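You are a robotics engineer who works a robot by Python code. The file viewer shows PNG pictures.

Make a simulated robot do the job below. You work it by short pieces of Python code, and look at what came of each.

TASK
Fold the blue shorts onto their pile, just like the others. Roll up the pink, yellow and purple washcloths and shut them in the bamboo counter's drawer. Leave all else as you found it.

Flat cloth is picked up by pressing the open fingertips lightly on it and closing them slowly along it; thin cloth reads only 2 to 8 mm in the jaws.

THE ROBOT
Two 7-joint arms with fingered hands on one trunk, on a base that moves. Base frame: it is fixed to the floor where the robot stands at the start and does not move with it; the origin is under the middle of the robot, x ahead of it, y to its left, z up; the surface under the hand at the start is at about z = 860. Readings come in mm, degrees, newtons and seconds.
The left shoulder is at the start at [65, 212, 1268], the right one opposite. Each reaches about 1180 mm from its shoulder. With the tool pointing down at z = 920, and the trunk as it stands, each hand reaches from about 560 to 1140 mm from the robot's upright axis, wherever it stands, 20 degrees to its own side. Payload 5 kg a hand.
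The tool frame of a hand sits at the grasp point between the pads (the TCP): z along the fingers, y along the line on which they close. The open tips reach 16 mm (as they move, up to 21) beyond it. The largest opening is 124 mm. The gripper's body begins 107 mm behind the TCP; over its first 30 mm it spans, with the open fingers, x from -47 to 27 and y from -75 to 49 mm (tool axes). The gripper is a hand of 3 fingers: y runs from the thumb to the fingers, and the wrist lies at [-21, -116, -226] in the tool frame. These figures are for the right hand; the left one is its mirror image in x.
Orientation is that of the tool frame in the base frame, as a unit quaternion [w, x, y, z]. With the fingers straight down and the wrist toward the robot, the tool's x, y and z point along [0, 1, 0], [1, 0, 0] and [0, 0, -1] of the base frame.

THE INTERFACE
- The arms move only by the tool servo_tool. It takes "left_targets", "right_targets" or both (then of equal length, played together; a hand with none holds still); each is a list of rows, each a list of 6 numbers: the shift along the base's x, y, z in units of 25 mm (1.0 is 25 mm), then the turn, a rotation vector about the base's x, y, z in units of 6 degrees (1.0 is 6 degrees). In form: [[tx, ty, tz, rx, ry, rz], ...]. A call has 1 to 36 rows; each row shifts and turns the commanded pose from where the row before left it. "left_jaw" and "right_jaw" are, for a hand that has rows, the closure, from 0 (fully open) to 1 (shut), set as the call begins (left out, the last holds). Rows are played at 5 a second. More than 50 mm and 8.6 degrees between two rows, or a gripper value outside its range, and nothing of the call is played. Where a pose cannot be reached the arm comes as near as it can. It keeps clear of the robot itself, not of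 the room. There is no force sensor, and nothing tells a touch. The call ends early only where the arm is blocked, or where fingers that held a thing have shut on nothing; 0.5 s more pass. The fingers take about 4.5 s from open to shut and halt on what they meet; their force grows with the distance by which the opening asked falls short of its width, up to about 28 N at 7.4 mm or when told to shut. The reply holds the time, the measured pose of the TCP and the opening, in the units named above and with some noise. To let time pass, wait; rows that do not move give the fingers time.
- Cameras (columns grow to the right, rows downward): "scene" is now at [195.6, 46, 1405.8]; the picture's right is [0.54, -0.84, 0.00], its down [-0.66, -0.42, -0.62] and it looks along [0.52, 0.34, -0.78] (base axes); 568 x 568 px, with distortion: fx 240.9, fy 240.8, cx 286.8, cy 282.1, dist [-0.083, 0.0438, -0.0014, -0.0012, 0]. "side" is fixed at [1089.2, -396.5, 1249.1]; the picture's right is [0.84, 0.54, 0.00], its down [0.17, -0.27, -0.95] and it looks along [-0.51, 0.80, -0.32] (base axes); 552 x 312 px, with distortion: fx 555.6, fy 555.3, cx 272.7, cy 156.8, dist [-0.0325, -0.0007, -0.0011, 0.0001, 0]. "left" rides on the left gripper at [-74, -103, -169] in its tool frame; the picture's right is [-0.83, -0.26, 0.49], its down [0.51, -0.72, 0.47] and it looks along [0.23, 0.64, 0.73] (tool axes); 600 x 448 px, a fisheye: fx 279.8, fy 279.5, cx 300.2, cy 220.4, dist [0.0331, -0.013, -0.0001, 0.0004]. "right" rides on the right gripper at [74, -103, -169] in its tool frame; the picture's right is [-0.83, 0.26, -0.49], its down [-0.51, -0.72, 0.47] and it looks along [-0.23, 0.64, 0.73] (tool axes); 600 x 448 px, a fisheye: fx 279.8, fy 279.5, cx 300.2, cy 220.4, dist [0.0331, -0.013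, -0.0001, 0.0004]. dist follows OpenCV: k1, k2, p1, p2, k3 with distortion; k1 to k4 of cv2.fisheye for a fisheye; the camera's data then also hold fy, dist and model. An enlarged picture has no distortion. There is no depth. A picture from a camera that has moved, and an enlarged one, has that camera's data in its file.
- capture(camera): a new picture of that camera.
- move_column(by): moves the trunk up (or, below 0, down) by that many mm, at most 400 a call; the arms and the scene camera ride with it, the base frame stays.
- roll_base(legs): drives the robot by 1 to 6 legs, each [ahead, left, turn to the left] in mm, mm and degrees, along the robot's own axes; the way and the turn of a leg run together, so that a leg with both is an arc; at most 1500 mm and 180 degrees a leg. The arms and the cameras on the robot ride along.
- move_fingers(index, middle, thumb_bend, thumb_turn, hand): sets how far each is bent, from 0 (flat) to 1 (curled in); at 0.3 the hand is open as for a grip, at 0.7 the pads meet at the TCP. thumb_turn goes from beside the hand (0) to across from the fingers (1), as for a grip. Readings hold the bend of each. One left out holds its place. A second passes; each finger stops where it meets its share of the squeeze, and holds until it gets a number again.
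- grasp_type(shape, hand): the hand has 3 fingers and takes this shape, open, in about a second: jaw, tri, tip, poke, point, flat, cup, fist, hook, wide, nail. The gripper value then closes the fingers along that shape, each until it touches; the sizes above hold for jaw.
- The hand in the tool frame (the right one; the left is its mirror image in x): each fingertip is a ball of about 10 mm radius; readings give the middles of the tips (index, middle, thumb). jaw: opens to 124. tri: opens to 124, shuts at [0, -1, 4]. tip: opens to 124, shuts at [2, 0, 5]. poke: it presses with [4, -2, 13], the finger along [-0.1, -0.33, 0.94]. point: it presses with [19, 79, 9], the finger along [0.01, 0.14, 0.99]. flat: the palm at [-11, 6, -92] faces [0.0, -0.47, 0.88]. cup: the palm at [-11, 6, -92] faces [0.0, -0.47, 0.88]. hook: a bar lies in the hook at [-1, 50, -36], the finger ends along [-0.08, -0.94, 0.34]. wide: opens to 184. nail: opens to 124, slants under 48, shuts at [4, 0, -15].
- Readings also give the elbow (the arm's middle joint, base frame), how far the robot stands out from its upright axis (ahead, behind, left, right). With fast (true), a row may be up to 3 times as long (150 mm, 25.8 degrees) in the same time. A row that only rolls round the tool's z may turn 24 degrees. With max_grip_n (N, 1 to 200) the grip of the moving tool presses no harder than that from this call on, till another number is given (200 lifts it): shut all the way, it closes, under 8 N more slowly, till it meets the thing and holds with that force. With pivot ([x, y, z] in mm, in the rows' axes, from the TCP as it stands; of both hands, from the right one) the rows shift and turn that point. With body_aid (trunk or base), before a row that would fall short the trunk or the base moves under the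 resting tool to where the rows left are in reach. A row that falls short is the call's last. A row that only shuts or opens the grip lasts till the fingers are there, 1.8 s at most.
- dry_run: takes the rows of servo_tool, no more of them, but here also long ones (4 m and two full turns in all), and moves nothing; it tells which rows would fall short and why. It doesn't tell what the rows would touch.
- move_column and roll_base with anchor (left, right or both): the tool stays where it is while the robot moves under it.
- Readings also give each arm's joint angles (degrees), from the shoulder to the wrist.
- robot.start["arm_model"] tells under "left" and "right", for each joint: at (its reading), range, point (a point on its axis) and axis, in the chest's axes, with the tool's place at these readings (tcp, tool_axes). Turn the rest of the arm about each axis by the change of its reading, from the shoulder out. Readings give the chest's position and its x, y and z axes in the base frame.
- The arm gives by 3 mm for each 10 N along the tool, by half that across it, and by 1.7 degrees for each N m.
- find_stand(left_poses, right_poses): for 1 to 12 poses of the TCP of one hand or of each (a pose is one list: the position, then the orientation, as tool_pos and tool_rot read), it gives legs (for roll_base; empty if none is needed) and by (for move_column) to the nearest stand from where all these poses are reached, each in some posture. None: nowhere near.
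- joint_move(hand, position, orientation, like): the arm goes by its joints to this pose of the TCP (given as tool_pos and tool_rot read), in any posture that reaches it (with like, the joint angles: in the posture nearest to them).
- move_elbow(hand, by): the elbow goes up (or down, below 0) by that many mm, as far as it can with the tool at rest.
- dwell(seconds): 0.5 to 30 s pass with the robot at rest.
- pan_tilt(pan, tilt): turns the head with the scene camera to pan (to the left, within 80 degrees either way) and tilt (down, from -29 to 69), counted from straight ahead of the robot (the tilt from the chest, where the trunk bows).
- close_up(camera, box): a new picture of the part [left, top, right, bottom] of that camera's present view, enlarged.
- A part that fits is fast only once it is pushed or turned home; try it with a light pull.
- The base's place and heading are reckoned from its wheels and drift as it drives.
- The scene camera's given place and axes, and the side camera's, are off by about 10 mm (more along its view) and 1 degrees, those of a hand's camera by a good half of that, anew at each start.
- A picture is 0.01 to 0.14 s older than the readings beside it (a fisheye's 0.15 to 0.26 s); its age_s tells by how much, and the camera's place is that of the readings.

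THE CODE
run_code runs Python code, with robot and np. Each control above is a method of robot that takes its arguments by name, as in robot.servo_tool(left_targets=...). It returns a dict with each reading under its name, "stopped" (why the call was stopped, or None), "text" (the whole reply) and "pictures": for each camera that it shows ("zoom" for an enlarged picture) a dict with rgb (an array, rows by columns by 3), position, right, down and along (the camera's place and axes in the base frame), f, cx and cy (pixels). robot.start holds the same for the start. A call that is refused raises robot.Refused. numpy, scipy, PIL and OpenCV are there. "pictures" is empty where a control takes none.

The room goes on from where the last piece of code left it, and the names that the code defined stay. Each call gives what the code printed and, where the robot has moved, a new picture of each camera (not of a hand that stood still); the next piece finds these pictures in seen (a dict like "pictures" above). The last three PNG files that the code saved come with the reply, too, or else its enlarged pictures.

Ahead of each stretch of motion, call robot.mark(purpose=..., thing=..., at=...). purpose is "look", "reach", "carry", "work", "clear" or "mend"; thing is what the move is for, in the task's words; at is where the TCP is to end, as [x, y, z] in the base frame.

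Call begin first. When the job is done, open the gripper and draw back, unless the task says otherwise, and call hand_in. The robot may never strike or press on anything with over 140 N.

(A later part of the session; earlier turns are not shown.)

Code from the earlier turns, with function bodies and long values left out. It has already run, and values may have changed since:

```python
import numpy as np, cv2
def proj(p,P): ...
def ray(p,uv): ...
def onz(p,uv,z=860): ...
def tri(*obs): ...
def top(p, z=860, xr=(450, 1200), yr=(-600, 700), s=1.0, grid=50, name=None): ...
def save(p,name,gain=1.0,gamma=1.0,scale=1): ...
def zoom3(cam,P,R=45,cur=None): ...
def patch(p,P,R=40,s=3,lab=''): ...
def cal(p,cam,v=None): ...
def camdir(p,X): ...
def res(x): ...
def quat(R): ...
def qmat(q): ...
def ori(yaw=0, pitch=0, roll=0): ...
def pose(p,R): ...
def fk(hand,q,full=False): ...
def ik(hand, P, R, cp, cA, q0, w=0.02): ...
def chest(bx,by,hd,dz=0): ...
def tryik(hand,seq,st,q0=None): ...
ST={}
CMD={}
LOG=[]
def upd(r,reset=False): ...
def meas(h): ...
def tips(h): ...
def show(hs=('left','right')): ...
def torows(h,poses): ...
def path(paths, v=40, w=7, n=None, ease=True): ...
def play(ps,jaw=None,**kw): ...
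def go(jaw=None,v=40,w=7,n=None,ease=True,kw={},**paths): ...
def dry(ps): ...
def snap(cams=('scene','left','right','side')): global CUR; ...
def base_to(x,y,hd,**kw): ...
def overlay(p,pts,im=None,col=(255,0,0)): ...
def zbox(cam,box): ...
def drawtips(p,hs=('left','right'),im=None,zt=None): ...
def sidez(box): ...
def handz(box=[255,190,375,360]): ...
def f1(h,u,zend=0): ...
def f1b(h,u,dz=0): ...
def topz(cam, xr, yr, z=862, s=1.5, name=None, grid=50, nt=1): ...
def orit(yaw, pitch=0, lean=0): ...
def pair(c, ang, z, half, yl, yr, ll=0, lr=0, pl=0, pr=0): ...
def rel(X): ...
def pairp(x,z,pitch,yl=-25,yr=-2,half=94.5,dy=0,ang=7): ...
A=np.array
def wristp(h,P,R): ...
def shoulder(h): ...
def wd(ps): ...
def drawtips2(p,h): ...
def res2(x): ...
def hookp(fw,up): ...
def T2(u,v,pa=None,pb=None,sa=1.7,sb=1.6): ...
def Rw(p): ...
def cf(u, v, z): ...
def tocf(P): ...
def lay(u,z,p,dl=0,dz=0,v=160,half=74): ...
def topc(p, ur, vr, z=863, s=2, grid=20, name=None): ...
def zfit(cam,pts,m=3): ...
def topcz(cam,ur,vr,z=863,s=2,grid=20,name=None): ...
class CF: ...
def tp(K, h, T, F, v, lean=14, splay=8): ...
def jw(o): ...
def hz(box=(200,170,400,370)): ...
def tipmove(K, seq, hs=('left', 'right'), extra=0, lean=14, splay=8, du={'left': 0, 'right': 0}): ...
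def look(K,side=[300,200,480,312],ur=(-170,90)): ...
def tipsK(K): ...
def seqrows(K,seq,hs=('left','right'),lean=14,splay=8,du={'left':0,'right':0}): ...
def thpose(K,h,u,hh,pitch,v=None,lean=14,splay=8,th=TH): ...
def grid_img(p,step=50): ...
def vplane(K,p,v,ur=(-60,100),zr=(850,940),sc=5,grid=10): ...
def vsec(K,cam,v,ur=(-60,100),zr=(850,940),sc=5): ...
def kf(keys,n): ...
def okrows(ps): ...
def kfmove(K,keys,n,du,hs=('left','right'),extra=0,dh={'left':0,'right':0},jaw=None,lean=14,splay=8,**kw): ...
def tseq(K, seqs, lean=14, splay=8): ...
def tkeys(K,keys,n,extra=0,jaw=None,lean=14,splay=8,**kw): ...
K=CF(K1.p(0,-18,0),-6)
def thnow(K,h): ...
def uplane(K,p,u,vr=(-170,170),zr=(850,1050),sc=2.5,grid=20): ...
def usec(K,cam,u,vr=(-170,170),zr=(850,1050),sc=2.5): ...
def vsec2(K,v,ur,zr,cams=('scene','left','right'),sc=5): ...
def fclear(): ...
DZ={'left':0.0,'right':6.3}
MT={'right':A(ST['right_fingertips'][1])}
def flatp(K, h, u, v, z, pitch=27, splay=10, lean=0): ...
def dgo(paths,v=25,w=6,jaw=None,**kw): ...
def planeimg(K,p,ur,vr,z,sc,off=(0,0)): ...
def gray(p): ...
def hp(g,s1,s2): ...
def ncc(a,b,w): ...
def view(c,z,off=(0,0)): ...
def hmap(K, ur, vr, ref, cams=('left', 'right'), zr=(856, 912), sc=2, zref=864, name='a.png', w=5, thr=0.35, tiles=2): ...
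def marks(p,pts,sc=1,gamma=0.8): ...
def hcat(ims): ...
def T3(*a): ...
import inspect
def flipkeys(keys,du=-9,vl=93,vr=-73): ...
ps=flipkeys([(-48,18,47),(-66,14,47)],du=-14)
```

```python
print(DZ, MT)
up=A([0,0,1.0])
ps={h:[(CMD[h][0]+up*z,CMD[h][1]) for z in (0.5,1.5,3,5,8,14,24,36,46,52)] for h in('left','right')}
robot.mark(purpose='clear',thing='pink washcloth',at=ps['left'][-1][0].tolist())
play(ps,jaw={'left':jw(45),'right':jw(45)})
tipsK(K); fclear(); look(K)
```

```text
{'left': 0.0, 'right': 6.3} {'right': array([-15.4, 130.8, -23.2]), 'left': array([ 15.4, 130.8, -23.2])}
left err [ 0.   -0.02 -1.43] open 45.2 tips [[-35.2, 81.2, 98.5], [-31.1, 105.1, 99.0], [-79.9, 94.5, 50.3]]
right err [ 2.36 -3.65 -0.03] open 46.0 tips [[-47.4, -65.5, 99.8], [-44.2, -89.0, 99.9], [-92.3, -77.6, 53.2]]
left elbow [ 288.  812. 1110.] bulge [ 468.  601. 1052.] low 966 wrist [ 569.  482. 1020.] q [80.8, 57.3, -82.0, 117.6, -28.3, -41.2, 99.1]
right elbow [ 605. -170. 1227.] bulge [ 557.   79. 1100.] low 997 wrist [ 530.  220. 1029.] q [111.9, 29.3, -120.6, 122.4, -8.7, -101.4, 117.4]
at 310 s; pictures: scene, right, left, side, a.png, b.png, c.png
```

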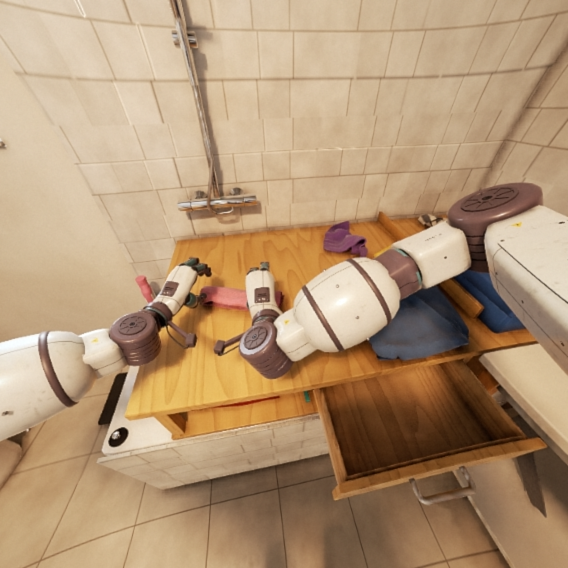

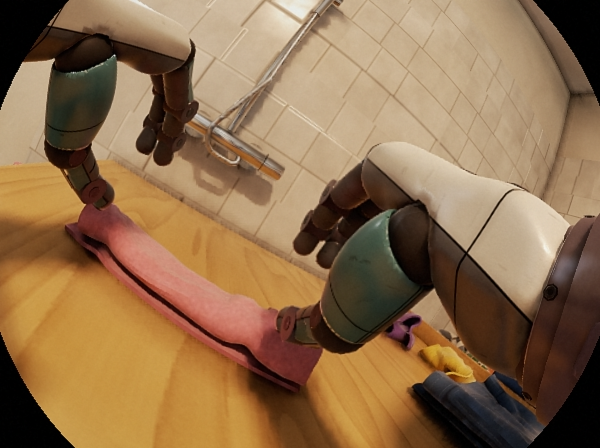

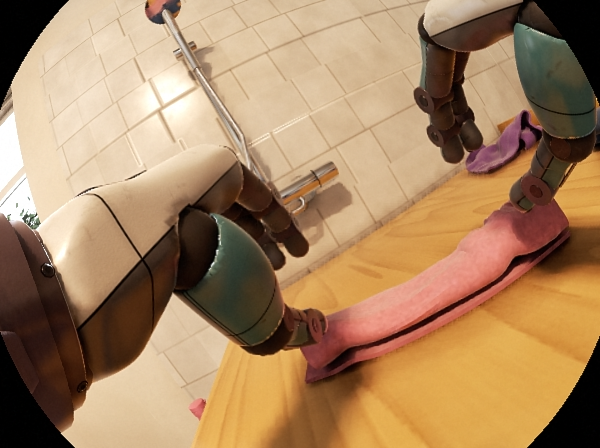

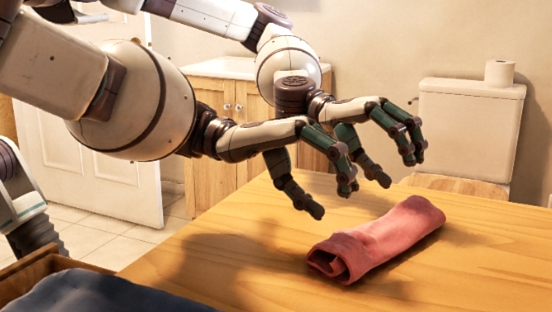

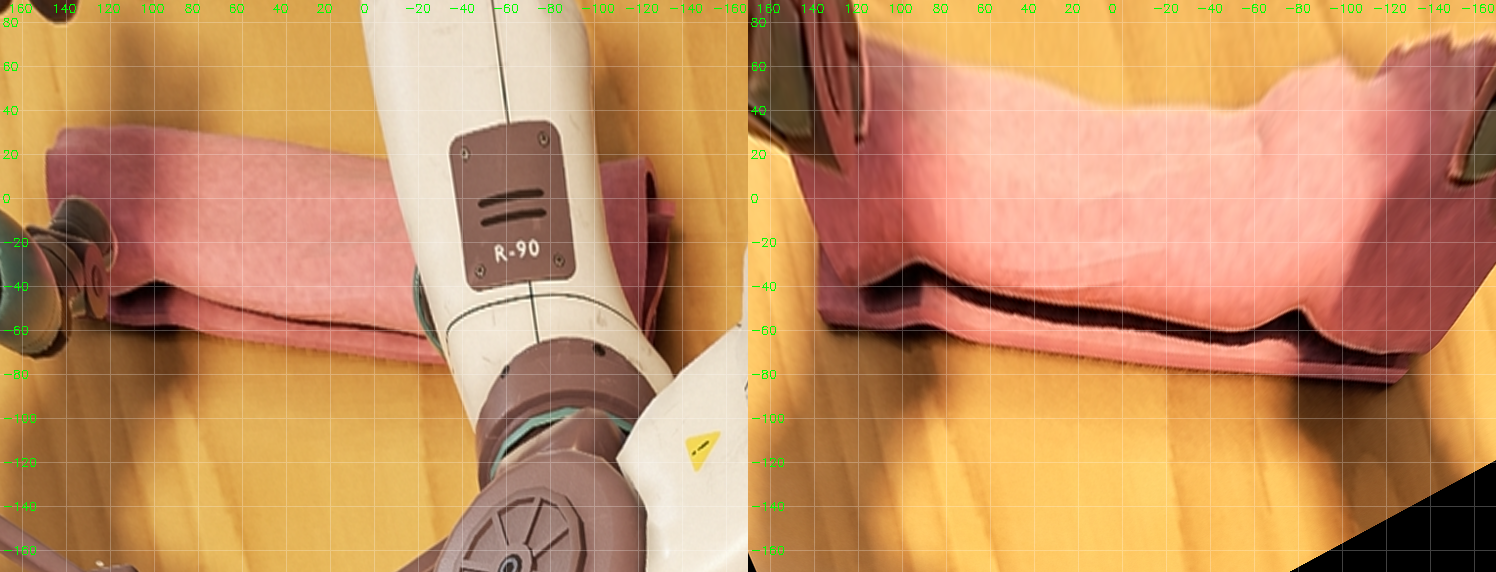

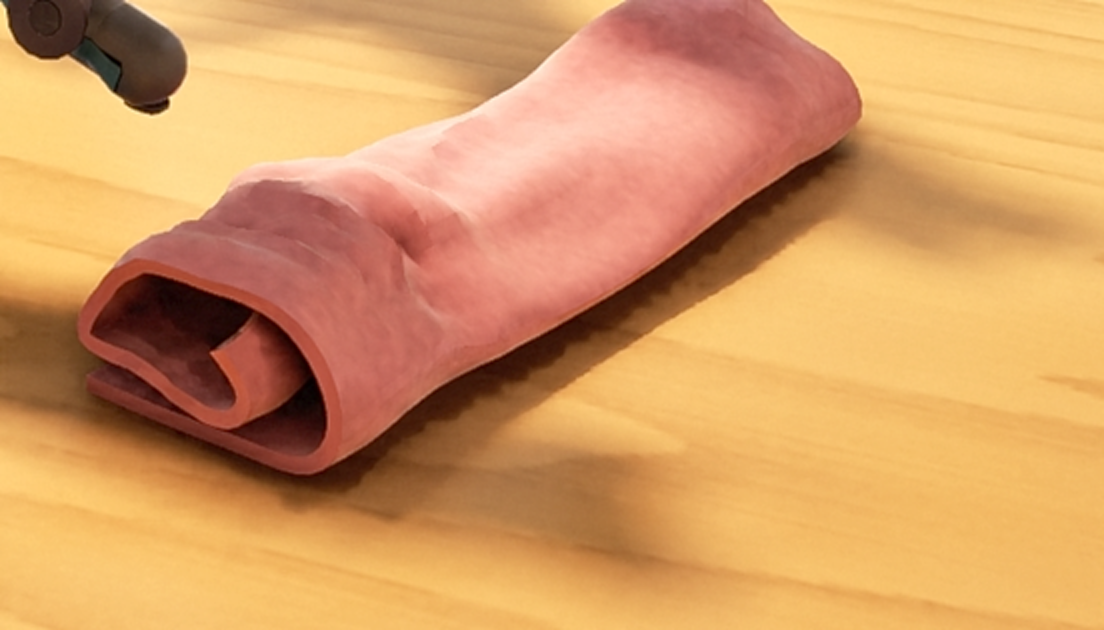

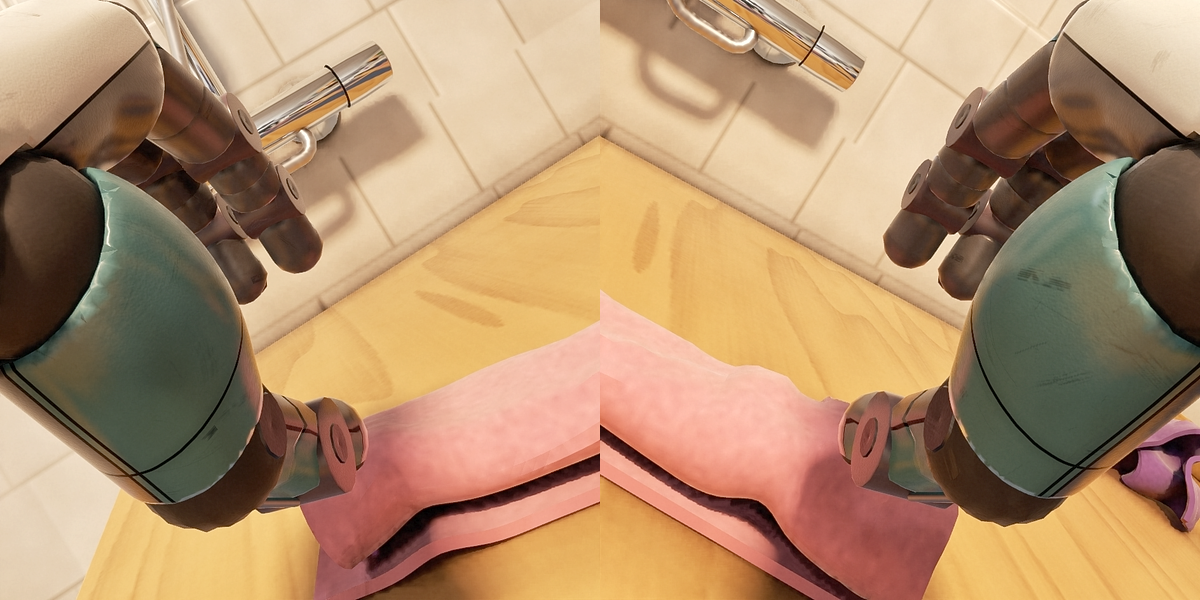

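```python
print(list(ST.keys()))
seenb=set()
for L in LOG:
    for h in ('left','right'):
        ks=[k for k in L if k.startswith(h) and ('bend' in k or 'tip' in k)]
        b=tuple(np.round(L[[k for k in ks if 'bend' in k][0]],1))
        if b[0]<0.2 and (h,b) not in seenb:
            seenb.add((h,b)); print(L.get('time'),h,{k:L[k] for k in ks})
am=robot.start['arm_model']
print([j['range'] for j in am['right']['joints']] if 'joints' in am['right'] else am['right'])
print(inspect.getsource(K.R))
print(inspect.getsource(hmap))
```

```text
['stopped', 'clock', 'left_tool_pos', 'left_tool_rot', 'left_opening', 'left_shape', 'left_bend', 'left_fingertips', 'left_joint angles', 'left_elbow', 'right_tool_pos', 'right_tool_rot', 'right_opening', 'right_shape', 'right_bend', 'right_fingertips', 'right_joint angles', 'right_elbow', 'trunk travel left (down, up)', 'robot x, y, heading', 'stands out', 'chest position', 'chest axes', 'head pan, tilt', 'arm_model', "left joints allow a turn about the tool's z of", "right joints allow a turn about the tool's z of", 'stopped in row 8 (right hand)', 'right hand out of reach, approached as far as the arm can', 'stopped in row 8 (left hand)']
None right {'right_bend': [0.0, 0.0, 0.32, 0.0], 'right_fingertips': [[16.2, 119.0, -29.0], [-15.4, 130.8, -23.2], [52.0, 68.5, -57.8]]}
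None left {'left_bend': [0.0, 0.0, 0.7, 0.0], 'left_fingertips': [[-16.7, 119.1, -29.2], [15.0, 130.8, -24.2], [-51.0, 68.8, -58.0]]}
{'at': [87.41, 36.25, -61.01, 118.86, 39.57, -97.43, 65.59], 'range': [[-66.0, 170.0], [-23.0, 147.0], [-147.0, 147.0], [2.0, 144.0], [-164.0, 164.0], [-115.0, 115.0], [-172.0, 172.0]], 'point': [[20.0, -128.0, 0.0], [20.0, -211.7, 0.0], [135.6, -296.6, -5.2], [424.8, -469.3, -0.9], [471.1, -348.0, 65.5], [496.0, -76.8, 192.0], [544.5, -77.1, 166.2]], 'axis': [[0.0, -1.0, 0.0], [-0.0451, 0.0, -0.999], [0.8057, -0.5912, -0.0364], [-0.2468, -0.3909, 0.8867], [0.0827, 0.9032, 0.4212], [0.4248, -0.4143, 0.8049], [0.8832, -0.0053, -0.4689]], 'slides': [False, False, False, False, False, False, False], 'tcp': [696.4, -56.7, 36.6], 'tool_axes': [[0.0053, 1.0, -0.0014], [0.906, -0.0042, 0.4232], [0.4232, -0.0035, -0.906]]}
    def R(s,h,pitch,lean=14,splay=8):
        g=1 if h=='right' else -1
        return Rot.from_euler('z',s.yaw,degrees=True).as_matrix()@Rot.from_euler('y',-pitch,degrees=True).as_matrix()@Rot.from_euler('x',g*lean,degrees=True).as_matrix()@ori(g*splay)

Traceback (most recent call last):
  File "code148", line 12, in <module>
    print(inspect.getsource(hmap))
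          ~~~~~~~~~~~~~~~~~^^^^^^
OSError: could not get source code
at 310 s; pictures: none, as the robot has not moved
```

```python
UC={'left':-11,'right':-28.5}; VF={'left':88,'right':-72}
def fpose(K,h,a,pitch=24,lean=15,splay=10,d0=75,dz=0,top=25):
    sg=np.radians(41-pitch)
    z=min(860+top+10,860+top+10-(d0*np.cos(sg)-a)*np.tan(sg))
    return flatp(K,h,UC[h]+4+d0*np.cos(sg)-2*a,VF[h],z+dz,pitch=pitch,splay=splay,lean=lean)
for a in (0,45,87): print(a,[np.round(fpose(K,h,a)[0]) for h in UC], [np.round(K.inv(fpose(K,h,a)[0]+fpose(K,h,a)[1]@MT[h])) for h in UC])
pl={h:[fpose(K,h,0,dz=35),fpose(K,h,0),fpose(K,h,45),fpose(K,h,72),fpose(K,h,95)] for h in UC}
ps=path(pl,v=25,w=6)
print(len(ps['left']))
d=robot.dry_run(**{h+'_targets':torows(h,ps[h]) for h in ps}); print(d['text'])
for h in UC:
    for P,R in pl[h]: print(h,np.round(wristp(h,P,R)), np.round(P+R@A([74 if h=='right' else -74,-103,-169])))
```

```text
0 [array([817., 403., 797.]), array([783., 243., 804.])] [array([ 65.,  88., 873.]), array([ 47., -72., 879.])]
45 [array([727., 413., 811.]), array([693., 253., 817.])] [array([-25.,  88., 887.]), array([-43., -72., 893.])]
87 [array([644., 421., 819.]), array([609., 261., 826.])] [array([-109.,   88.,  895.]), array([-127.,  -72.,  901.])]
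16
every row is in reach
left fingertips at the last pose, as now bent (base frame): [[654.0, 405.0, 829.0], [664.0, 427.0, 826.0], [600.0, 430.0, 800.0]]
right fingertips at the last pose, as now bent (base frame): [[625.0, 271.0, 836.0], [629.0, 247.0, 833.0], [566.0, 257.0, 808.0]]
left [643. 520. 977.] [640. 412. 948.]
left [643. 520. 942.] [640. 412. 913.]
left [553. 529. 956.] [551. 422. 927.]
left [499. 535. 964.] [497. 427. 935.]
left [454. 540. 964.] [451. 432. 935.]
right [588. 165. 983.] [608. 271. 954.]
right [588. 165. 948.] [608. 271. 919.]
right [498. 175. 962.] [518. 280. 933.]
right [445. 180. 970.] [465. 286. 941.]
right [399. 185. 970.] [419. 291. 941.]
at 310 s; pictures: scene, side
```

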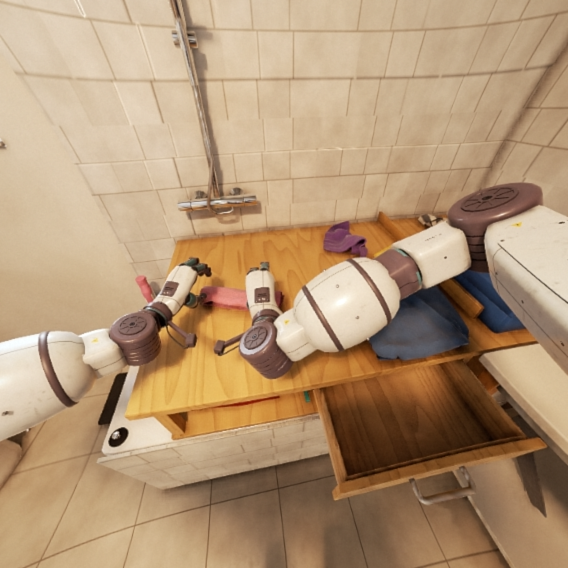

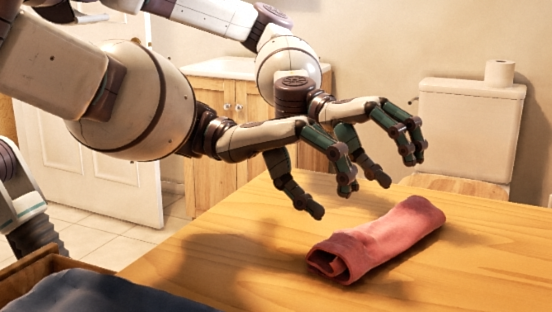

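```python
robot.mark(purpose='reach',thing='pink washcloth',at=fpose(K,'left',0,dz=22)[0].tolist())
for h in ('left','right'):
    r=upd(robot.move_fingers(index=0.03,middle=0.0,thumb_bend=0.0,thumb_turn=0.0,hand=h)); print(h,r[h+'_bend'],r[h+'_fingertips'],r['clock'])
print(ST['left_bend'],ST['left_fingertips'])
```

```text
left [0.21, 0.21, 0.1, 0.79] [[-13.3, 89.2, -4.8], [14.2, 92.2, 1.5], [-38.2, -94.1, -10.2]] 311.3
right [0.18, 0.19, 0.06, 0.78] [[13.6, 93.2, -8.0], [-14.9, 94.7, -0.8], [37.5, -95.9, -12.1]] 312.6
[0.03, 0.0, 0.06, 0.55] [[-15.2, 115.2, -25.7], [15.2, 130.5, -23.8], [-80.5, -93.1, -34.0]]
at 313 s; pictures: scene, right, left, side
```

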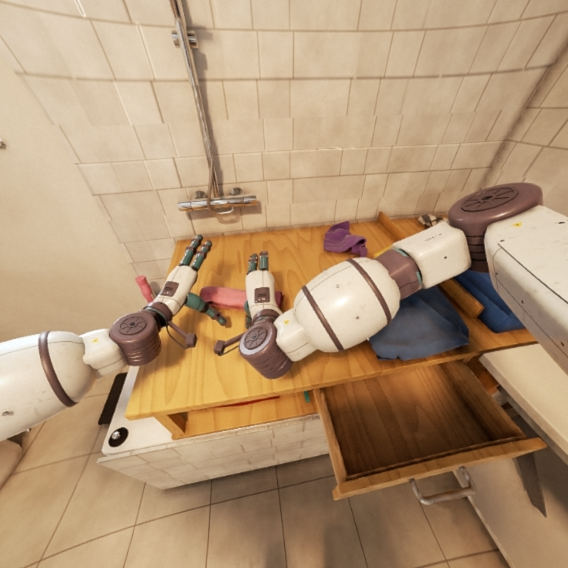

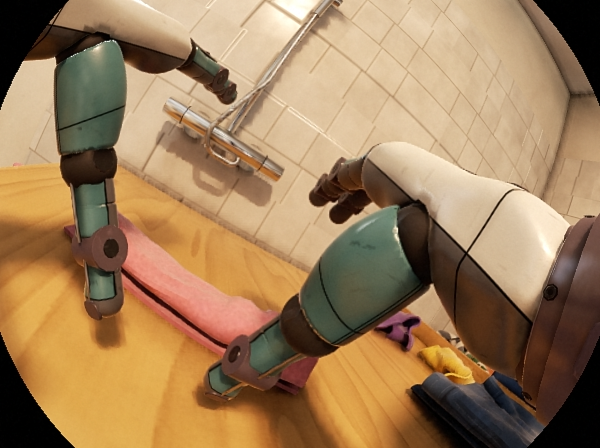

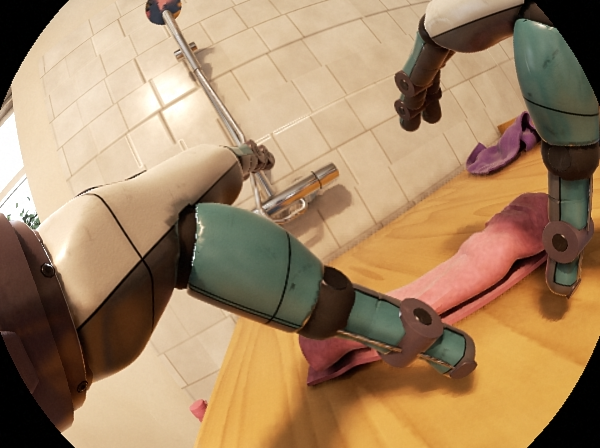

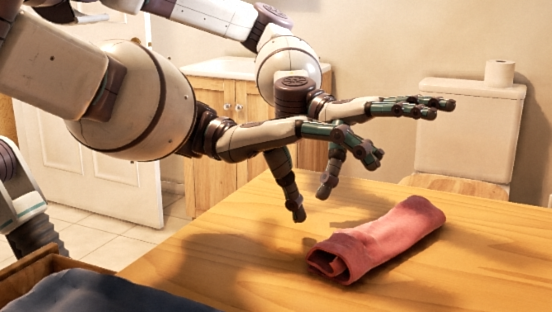

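```python
r=robot.capture(camera='side'); print(r['text'][:1500])
```

```text
taken
at 313 s; pictures: none, as the robot has not moved
```

```python
d=robot.dry_run(left_targets=[[0]*6],right_targets=[[0]*6]); print(d['text'])
C=snap(); save(zbox('side',[230,80,480,300]),'a.png',scale=1.5,gamma=0.8); save(zbox('scene',[130,210,330,390]),'b.png',scale=1.2,gamma=0.8)
```

```text
every row is in reach
left fingertips at the last pose, as now bent (base frame): [[858.0, 381.0, 1054.0], [876.0, 408.0, 1064.0], [699.0, 347.0, 908.0]]
right fingertips at the last pose, as now bent (base frame): [[832.0, 254.0, 1035.0], [838.0, 226.0, 1031.0], [700.0, 279.0, 899.0]]
at 313 s; pictures: scene, side, a.png, b.png
```

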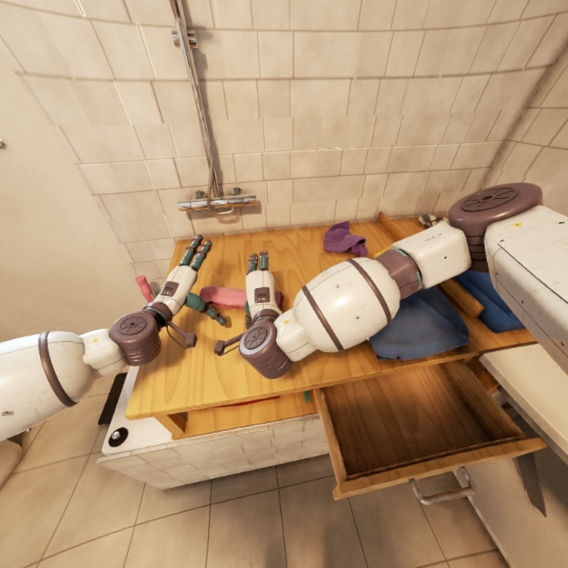

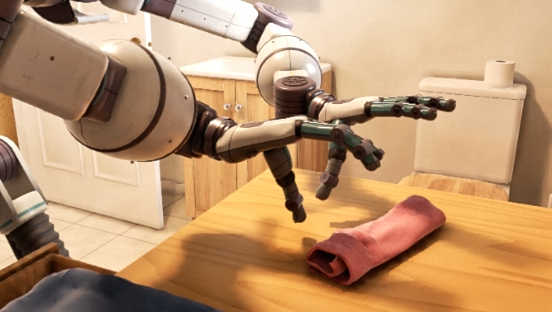

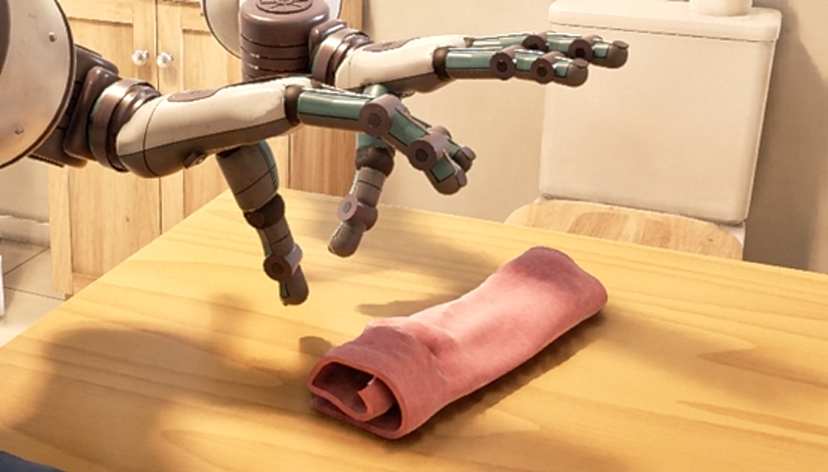

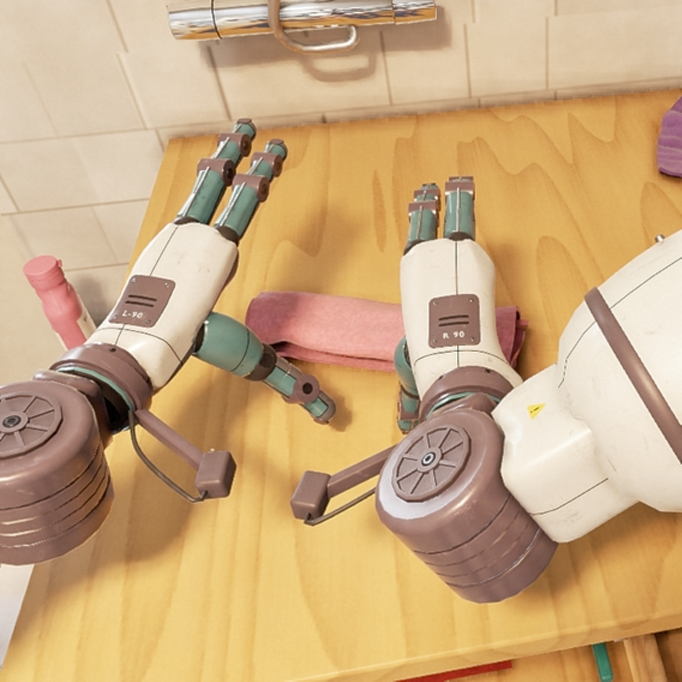

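```python
for h in ('left','right'):
    r=upd(robot.grasp_type(shape='flat',hand=h)); print(h,r['left_bend'],r['left_fingertips'][2],r['right_bend'],r['right_fingertips'][2],r['clock'])
```

```text
left [0.0, 0.0, 0.33, 0.04] [-60.5, 63.6, -56.7] [0.03, 0.05, 0.06, 0.64] [65.7, -96.4, -24.5] 313.5
right [0.0, 0.0, 0.32, 0.0] [-52.0, 69.2, -57.7] [0.01, 0.0, 0.33, 0.1] [58.0, 65.8, -56.6] 314.4
at 314 s; pictures: scene, right, left, side
```

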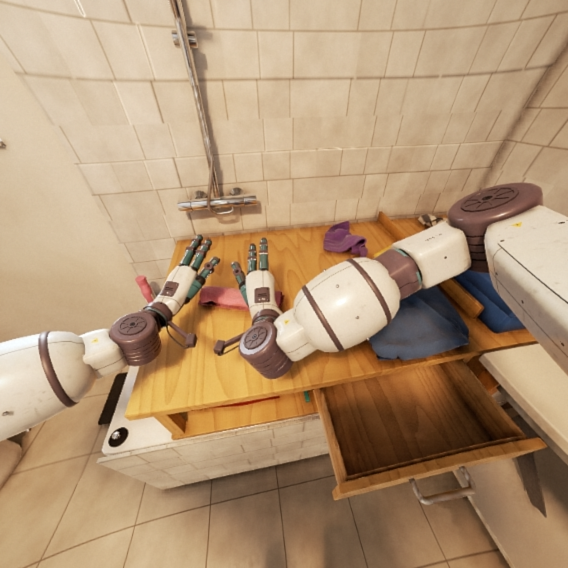

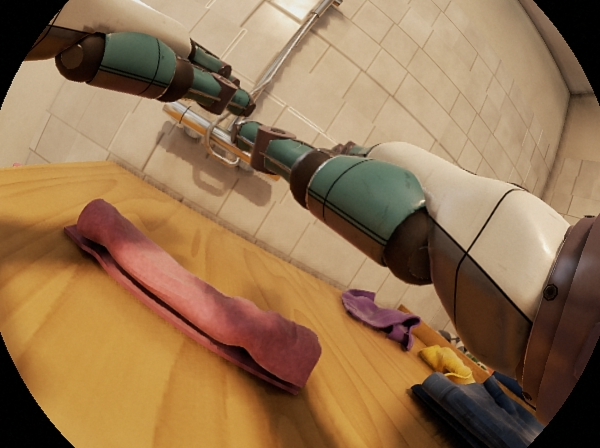

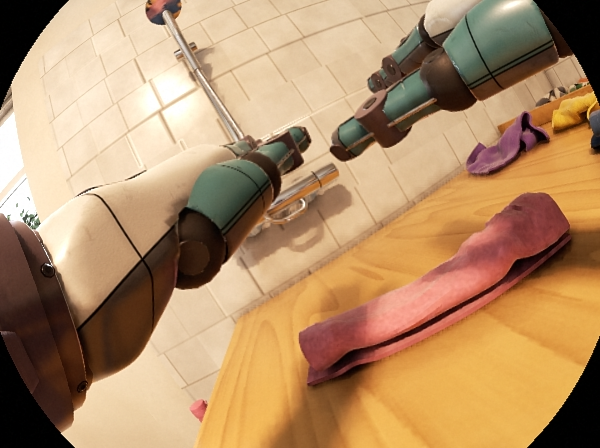

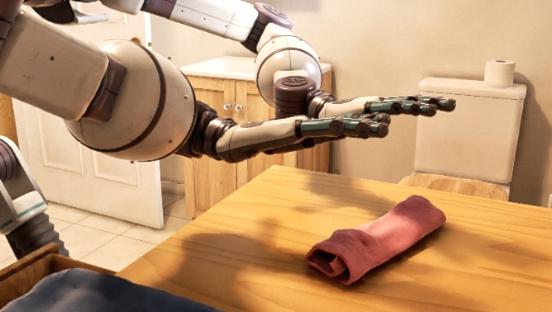

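```python
pl={h:[fpose(K,h,0,dz=60),fpose(K,h,0,dz=14)] for h in UC}
robot.mark(purpose='reach',thing='pink washcloth',at=pl['left'][-1][0].tolist())
dgo(pl,v=25,w=6)
tipsK(K); fclear(); look(K,side=[270,170,470,312])
```

```text
left err [ 0.38 -0.71 -1.13] open 118.9 tips [[42.2, 62.1, 18.0], [64.6, 88.1, 12.3], [-20.9, 44.5, 26.4]]
right err [ 2.28 -4.06  0.27] open 0.0 tips [[27.5, -48.9, 11.5], [50.2, -75.9, 13.9], [-35.3, -32.3, 27.3]]
left elbow [ 339.  791. 1127.] bulge [ 534.  618. 1016.] low 917 wrist [643. 520. 954.] q [89.5, 52.2, -95.5, 101.0, -3.5, -19.1, 91.3]
right elbow [ 581. -217. 1192.] bulge [ 587.   25. 1046.] low 937 wrist [590. 162. 963.] q [106.8, 35.3, -121.5, 113.6, -3.6, -69.1, 123.6]
at 317 s; pictures: scene, right, left, side, a.png, b.png, c.png
```

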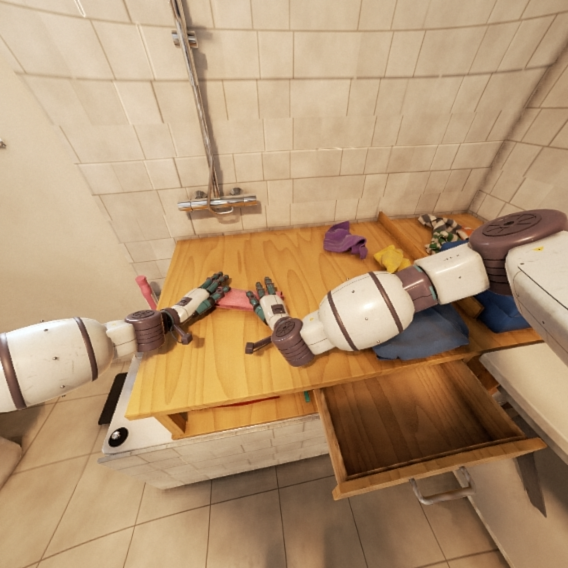

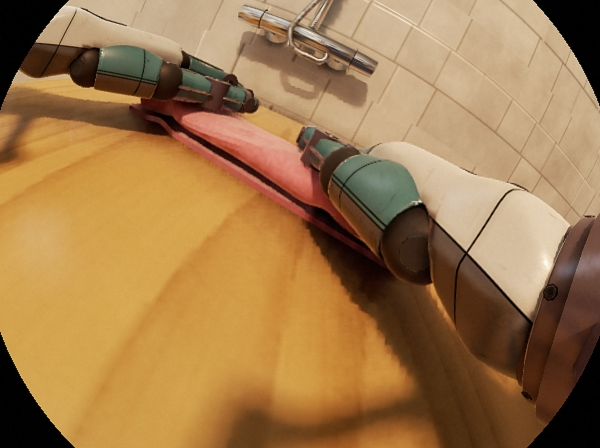

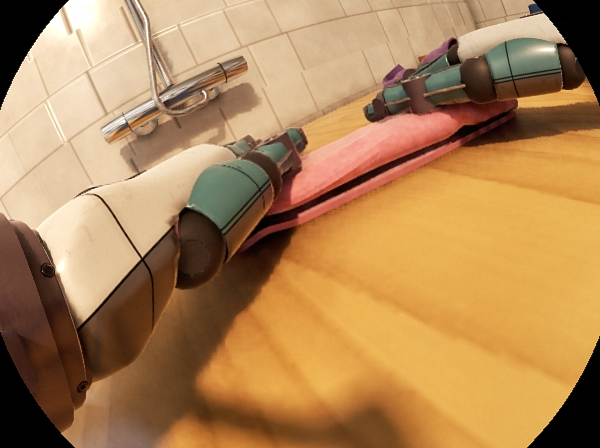

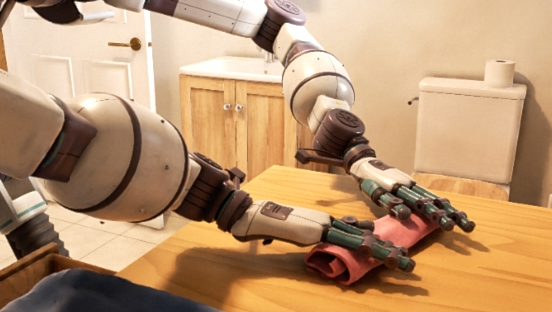

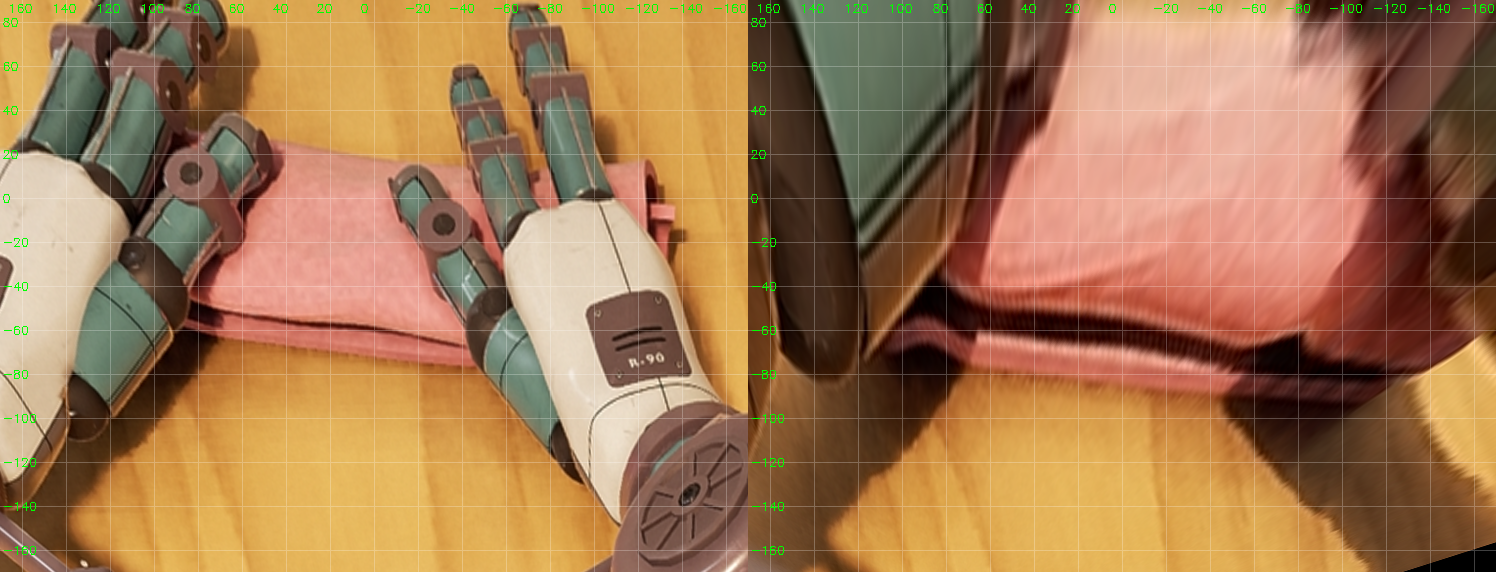

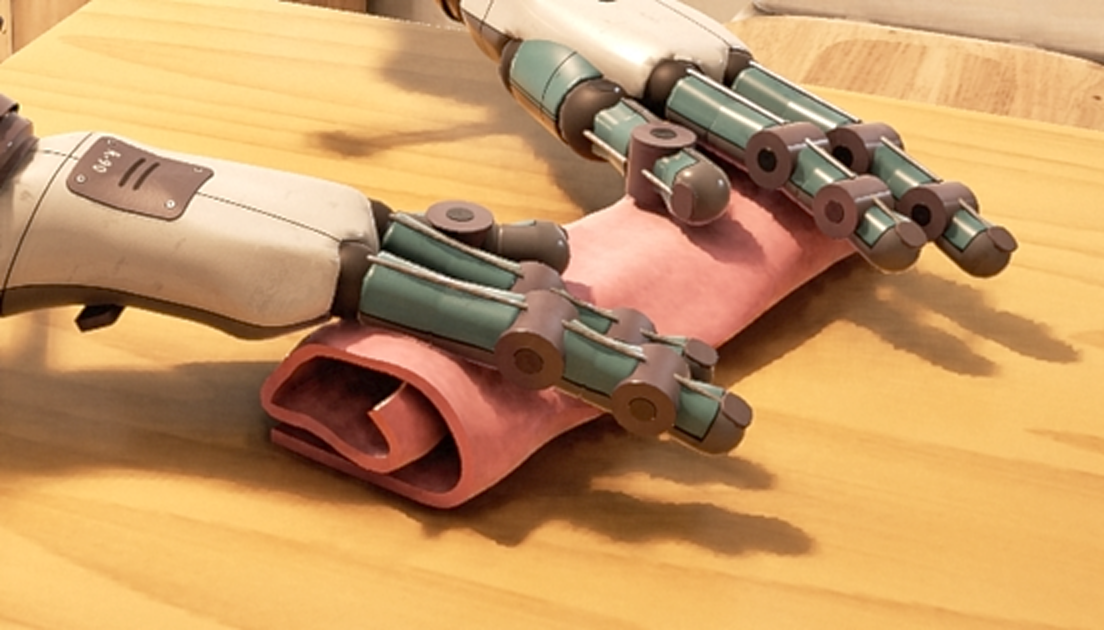

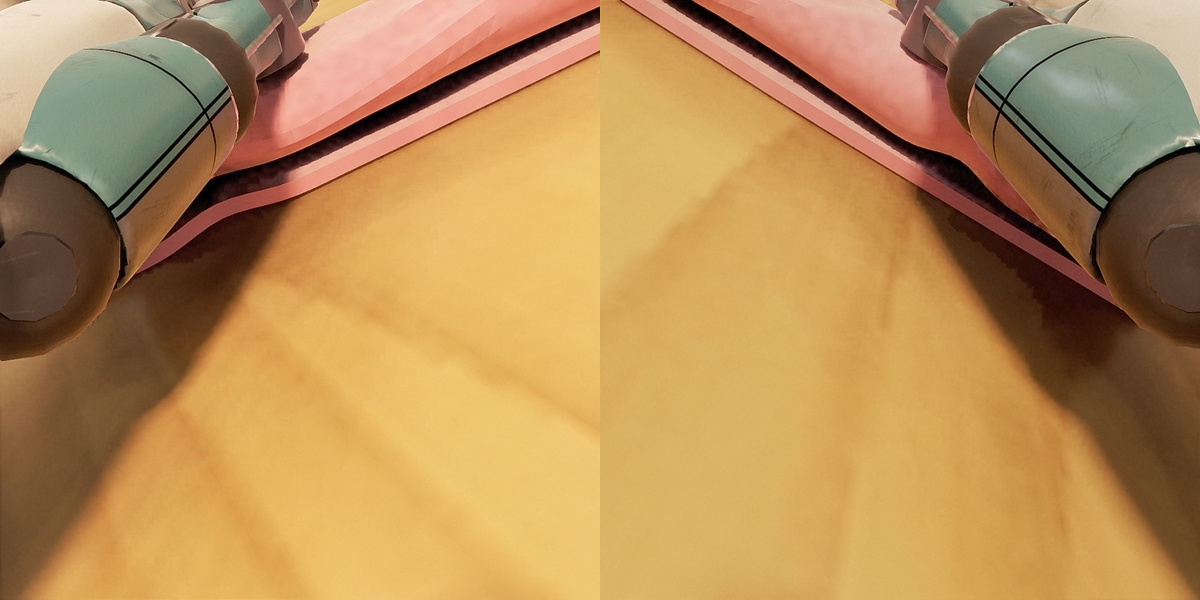

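```python
pl={h:[fpose(K,h,4,dz=9),fpose(K,h,30,dz=6)] for h in UC}
robot.mark(purpose='work',thing='pink washcloth',at=pl['left'][-1][0].tolist())
dgo(pl,v=10,w=6)
tipsK(K); fclear(); look(K,side=[250,170,450,312])
```

```text
left err [ 0.45 -0.08 -1.21] open 118.9 tips [[-17.7, 62.9, 19.1], [4.6, 88.9, 13.5], [-80.9, 45.2, 27.5]]
right err [ 2.55 -3.33  0.59] open 0.0 tips [[-31.4, -49.2, 17.3], [-9.5, -75.4, 15.3], [-94.8, -31.5, 28.7]]
left elbow [ 292.  815. 1123.] bulge [ 478.  631. 1016.] low 917 wrist [583. 527. 955.] q [84.9, 57.9, -92.7, 109.4, -6.6, -22.0, 91.1]
right elbow [ 580. -216. 1179.] bulge [ 549.   31. 1042.] low 936 wrist [531. 170. 965.] q [105.1, 35.1, -121.9, 120.4, -5.4, -76.9, 123.9]
at 319 s; pictures: scene, right, left, side, a.png, b.png, c.png
```

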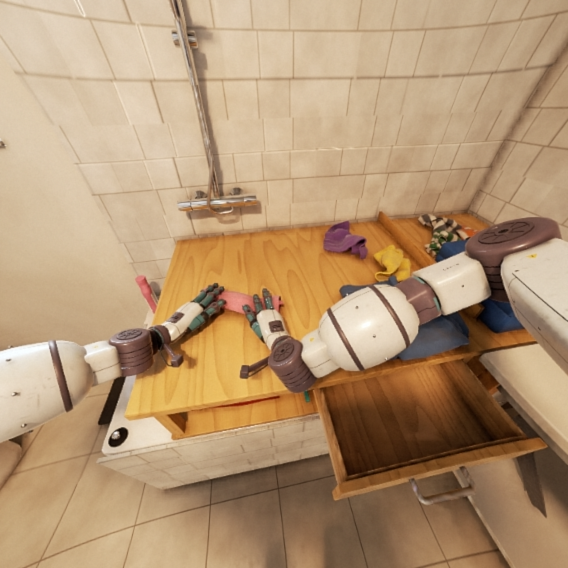

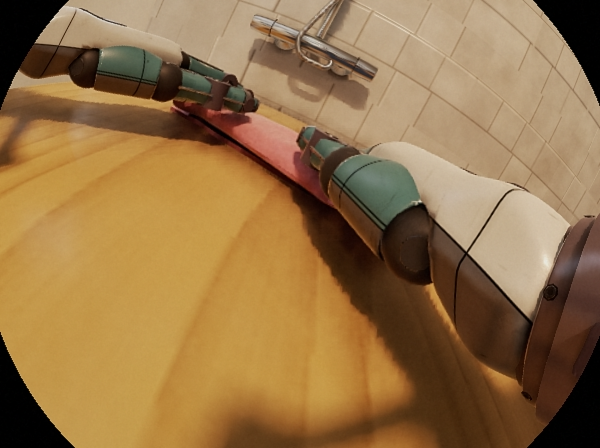

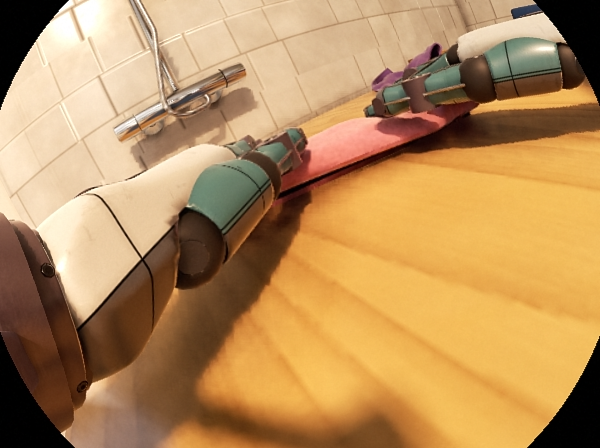

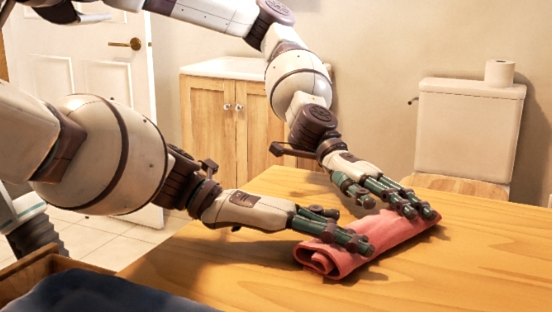

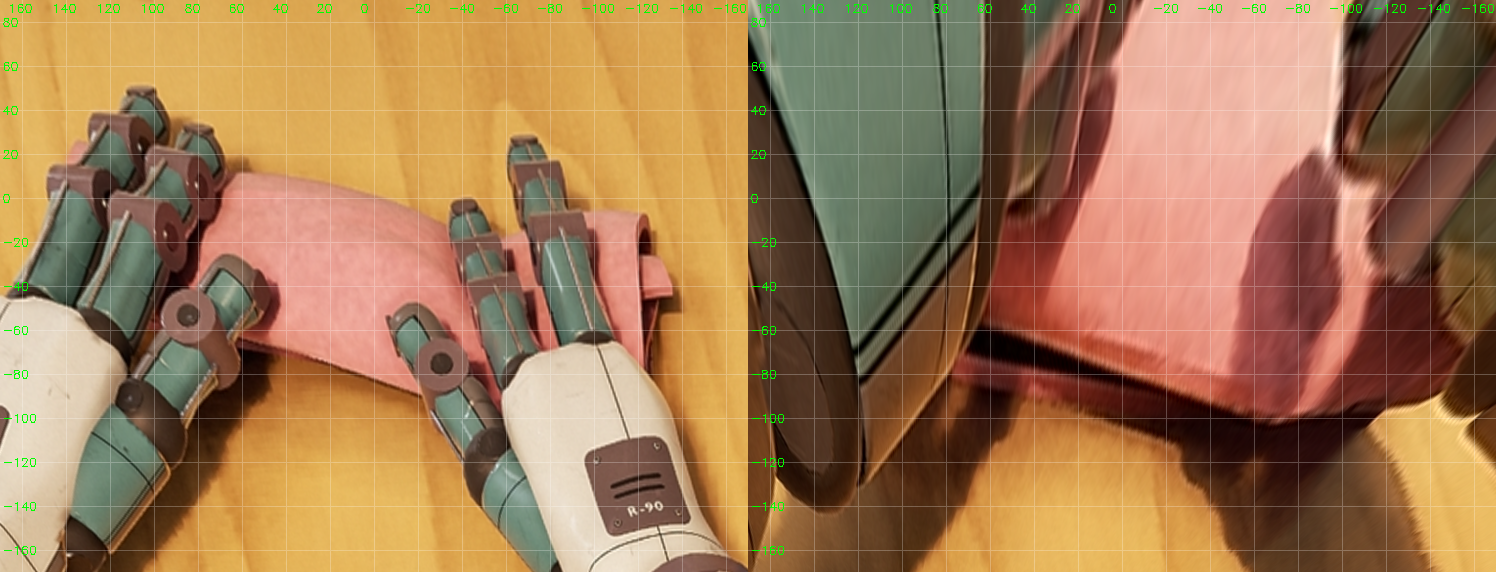

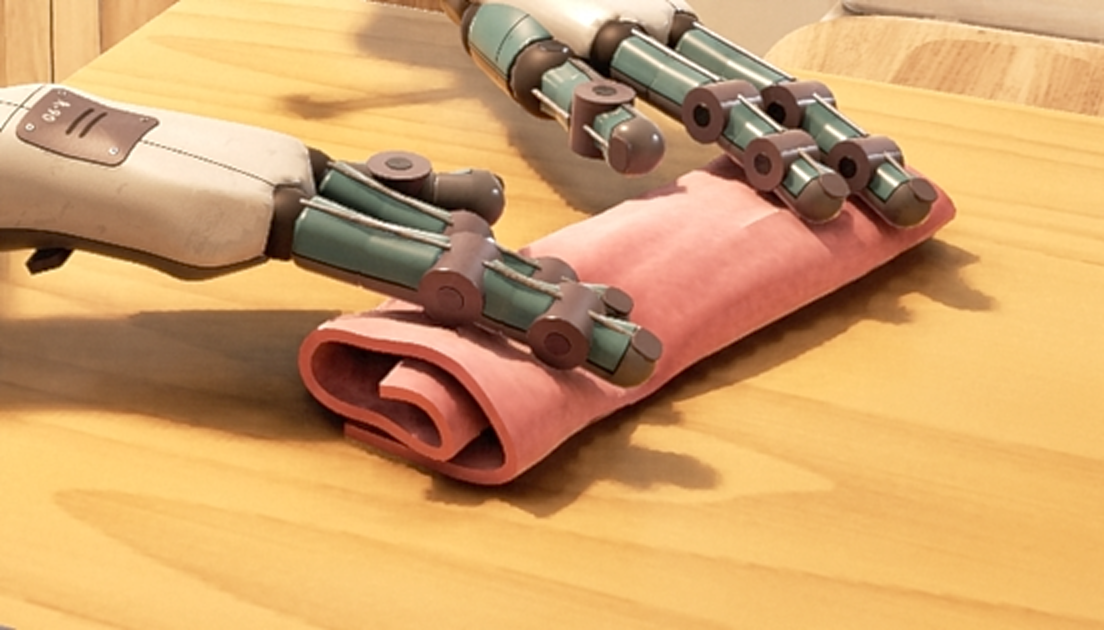

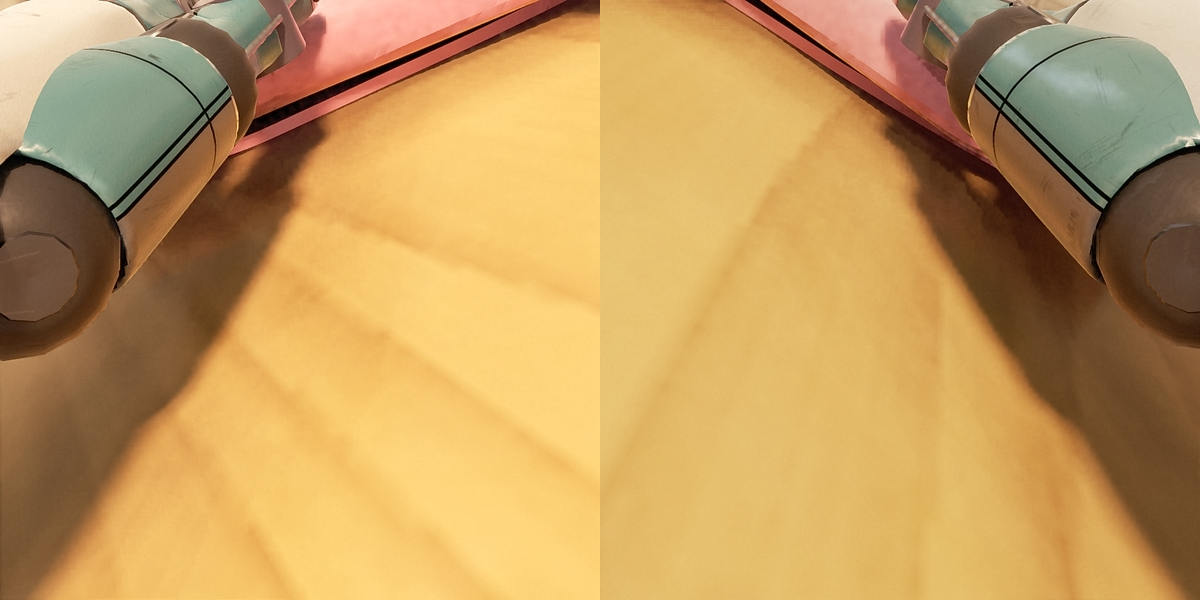

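```python
def ft(h,u,hh,pitch=24,lean=15,splay=10,v=None): return flatp(K,h,u-(2.5 if h=='right' else 0),VF[h] if v is None else v,874+hh+(1.2 if h=='left' else -0.5),pitch=pitch,splay=splay,lean=lean)
pl={'left':[ft('left',-8,12),ft('left',-48,16)],'right':[ft('right',-19,15.5),ft('right',-50,18.5)]}
dgo(pl,v=9,w=6)
tipsK(K); fclear(); look(K,side=[250,170,450,312])
```

```text
left err [ 0.29 -0.69 -1.56] open 118.9 tips [[-70.6, 62.3, 21.7], [-48.2, 88.3, 16.1], [-133.7, 44.6, 30.1]]
right err [ 2.55 -3.38  0.14] open 0.0 tips [[-72.0, -49.0, 16.6], [-49.2, -75.5, 18.6], [-134.6, -31.6, 32.0]]
left elbow [ 255.  833. 1130.] bulge [ 432.  640. 1020.] low 920 wrist [531. 532. 958.] q [82.2, 62.6, -92.5, 116.1, -11.4, -24.3, 93.9]
right elbow [ 580. -211. 1171.] bulge [ 523.   35. 1042.] low 937 wrist [491. 174. 969.] q [104.0, 34.3, -122.6, 124.6, -6.4, -82.2, 124.3]
at 323 s; pictures: scene, right, left, side, a.png, b.png, c.png
```

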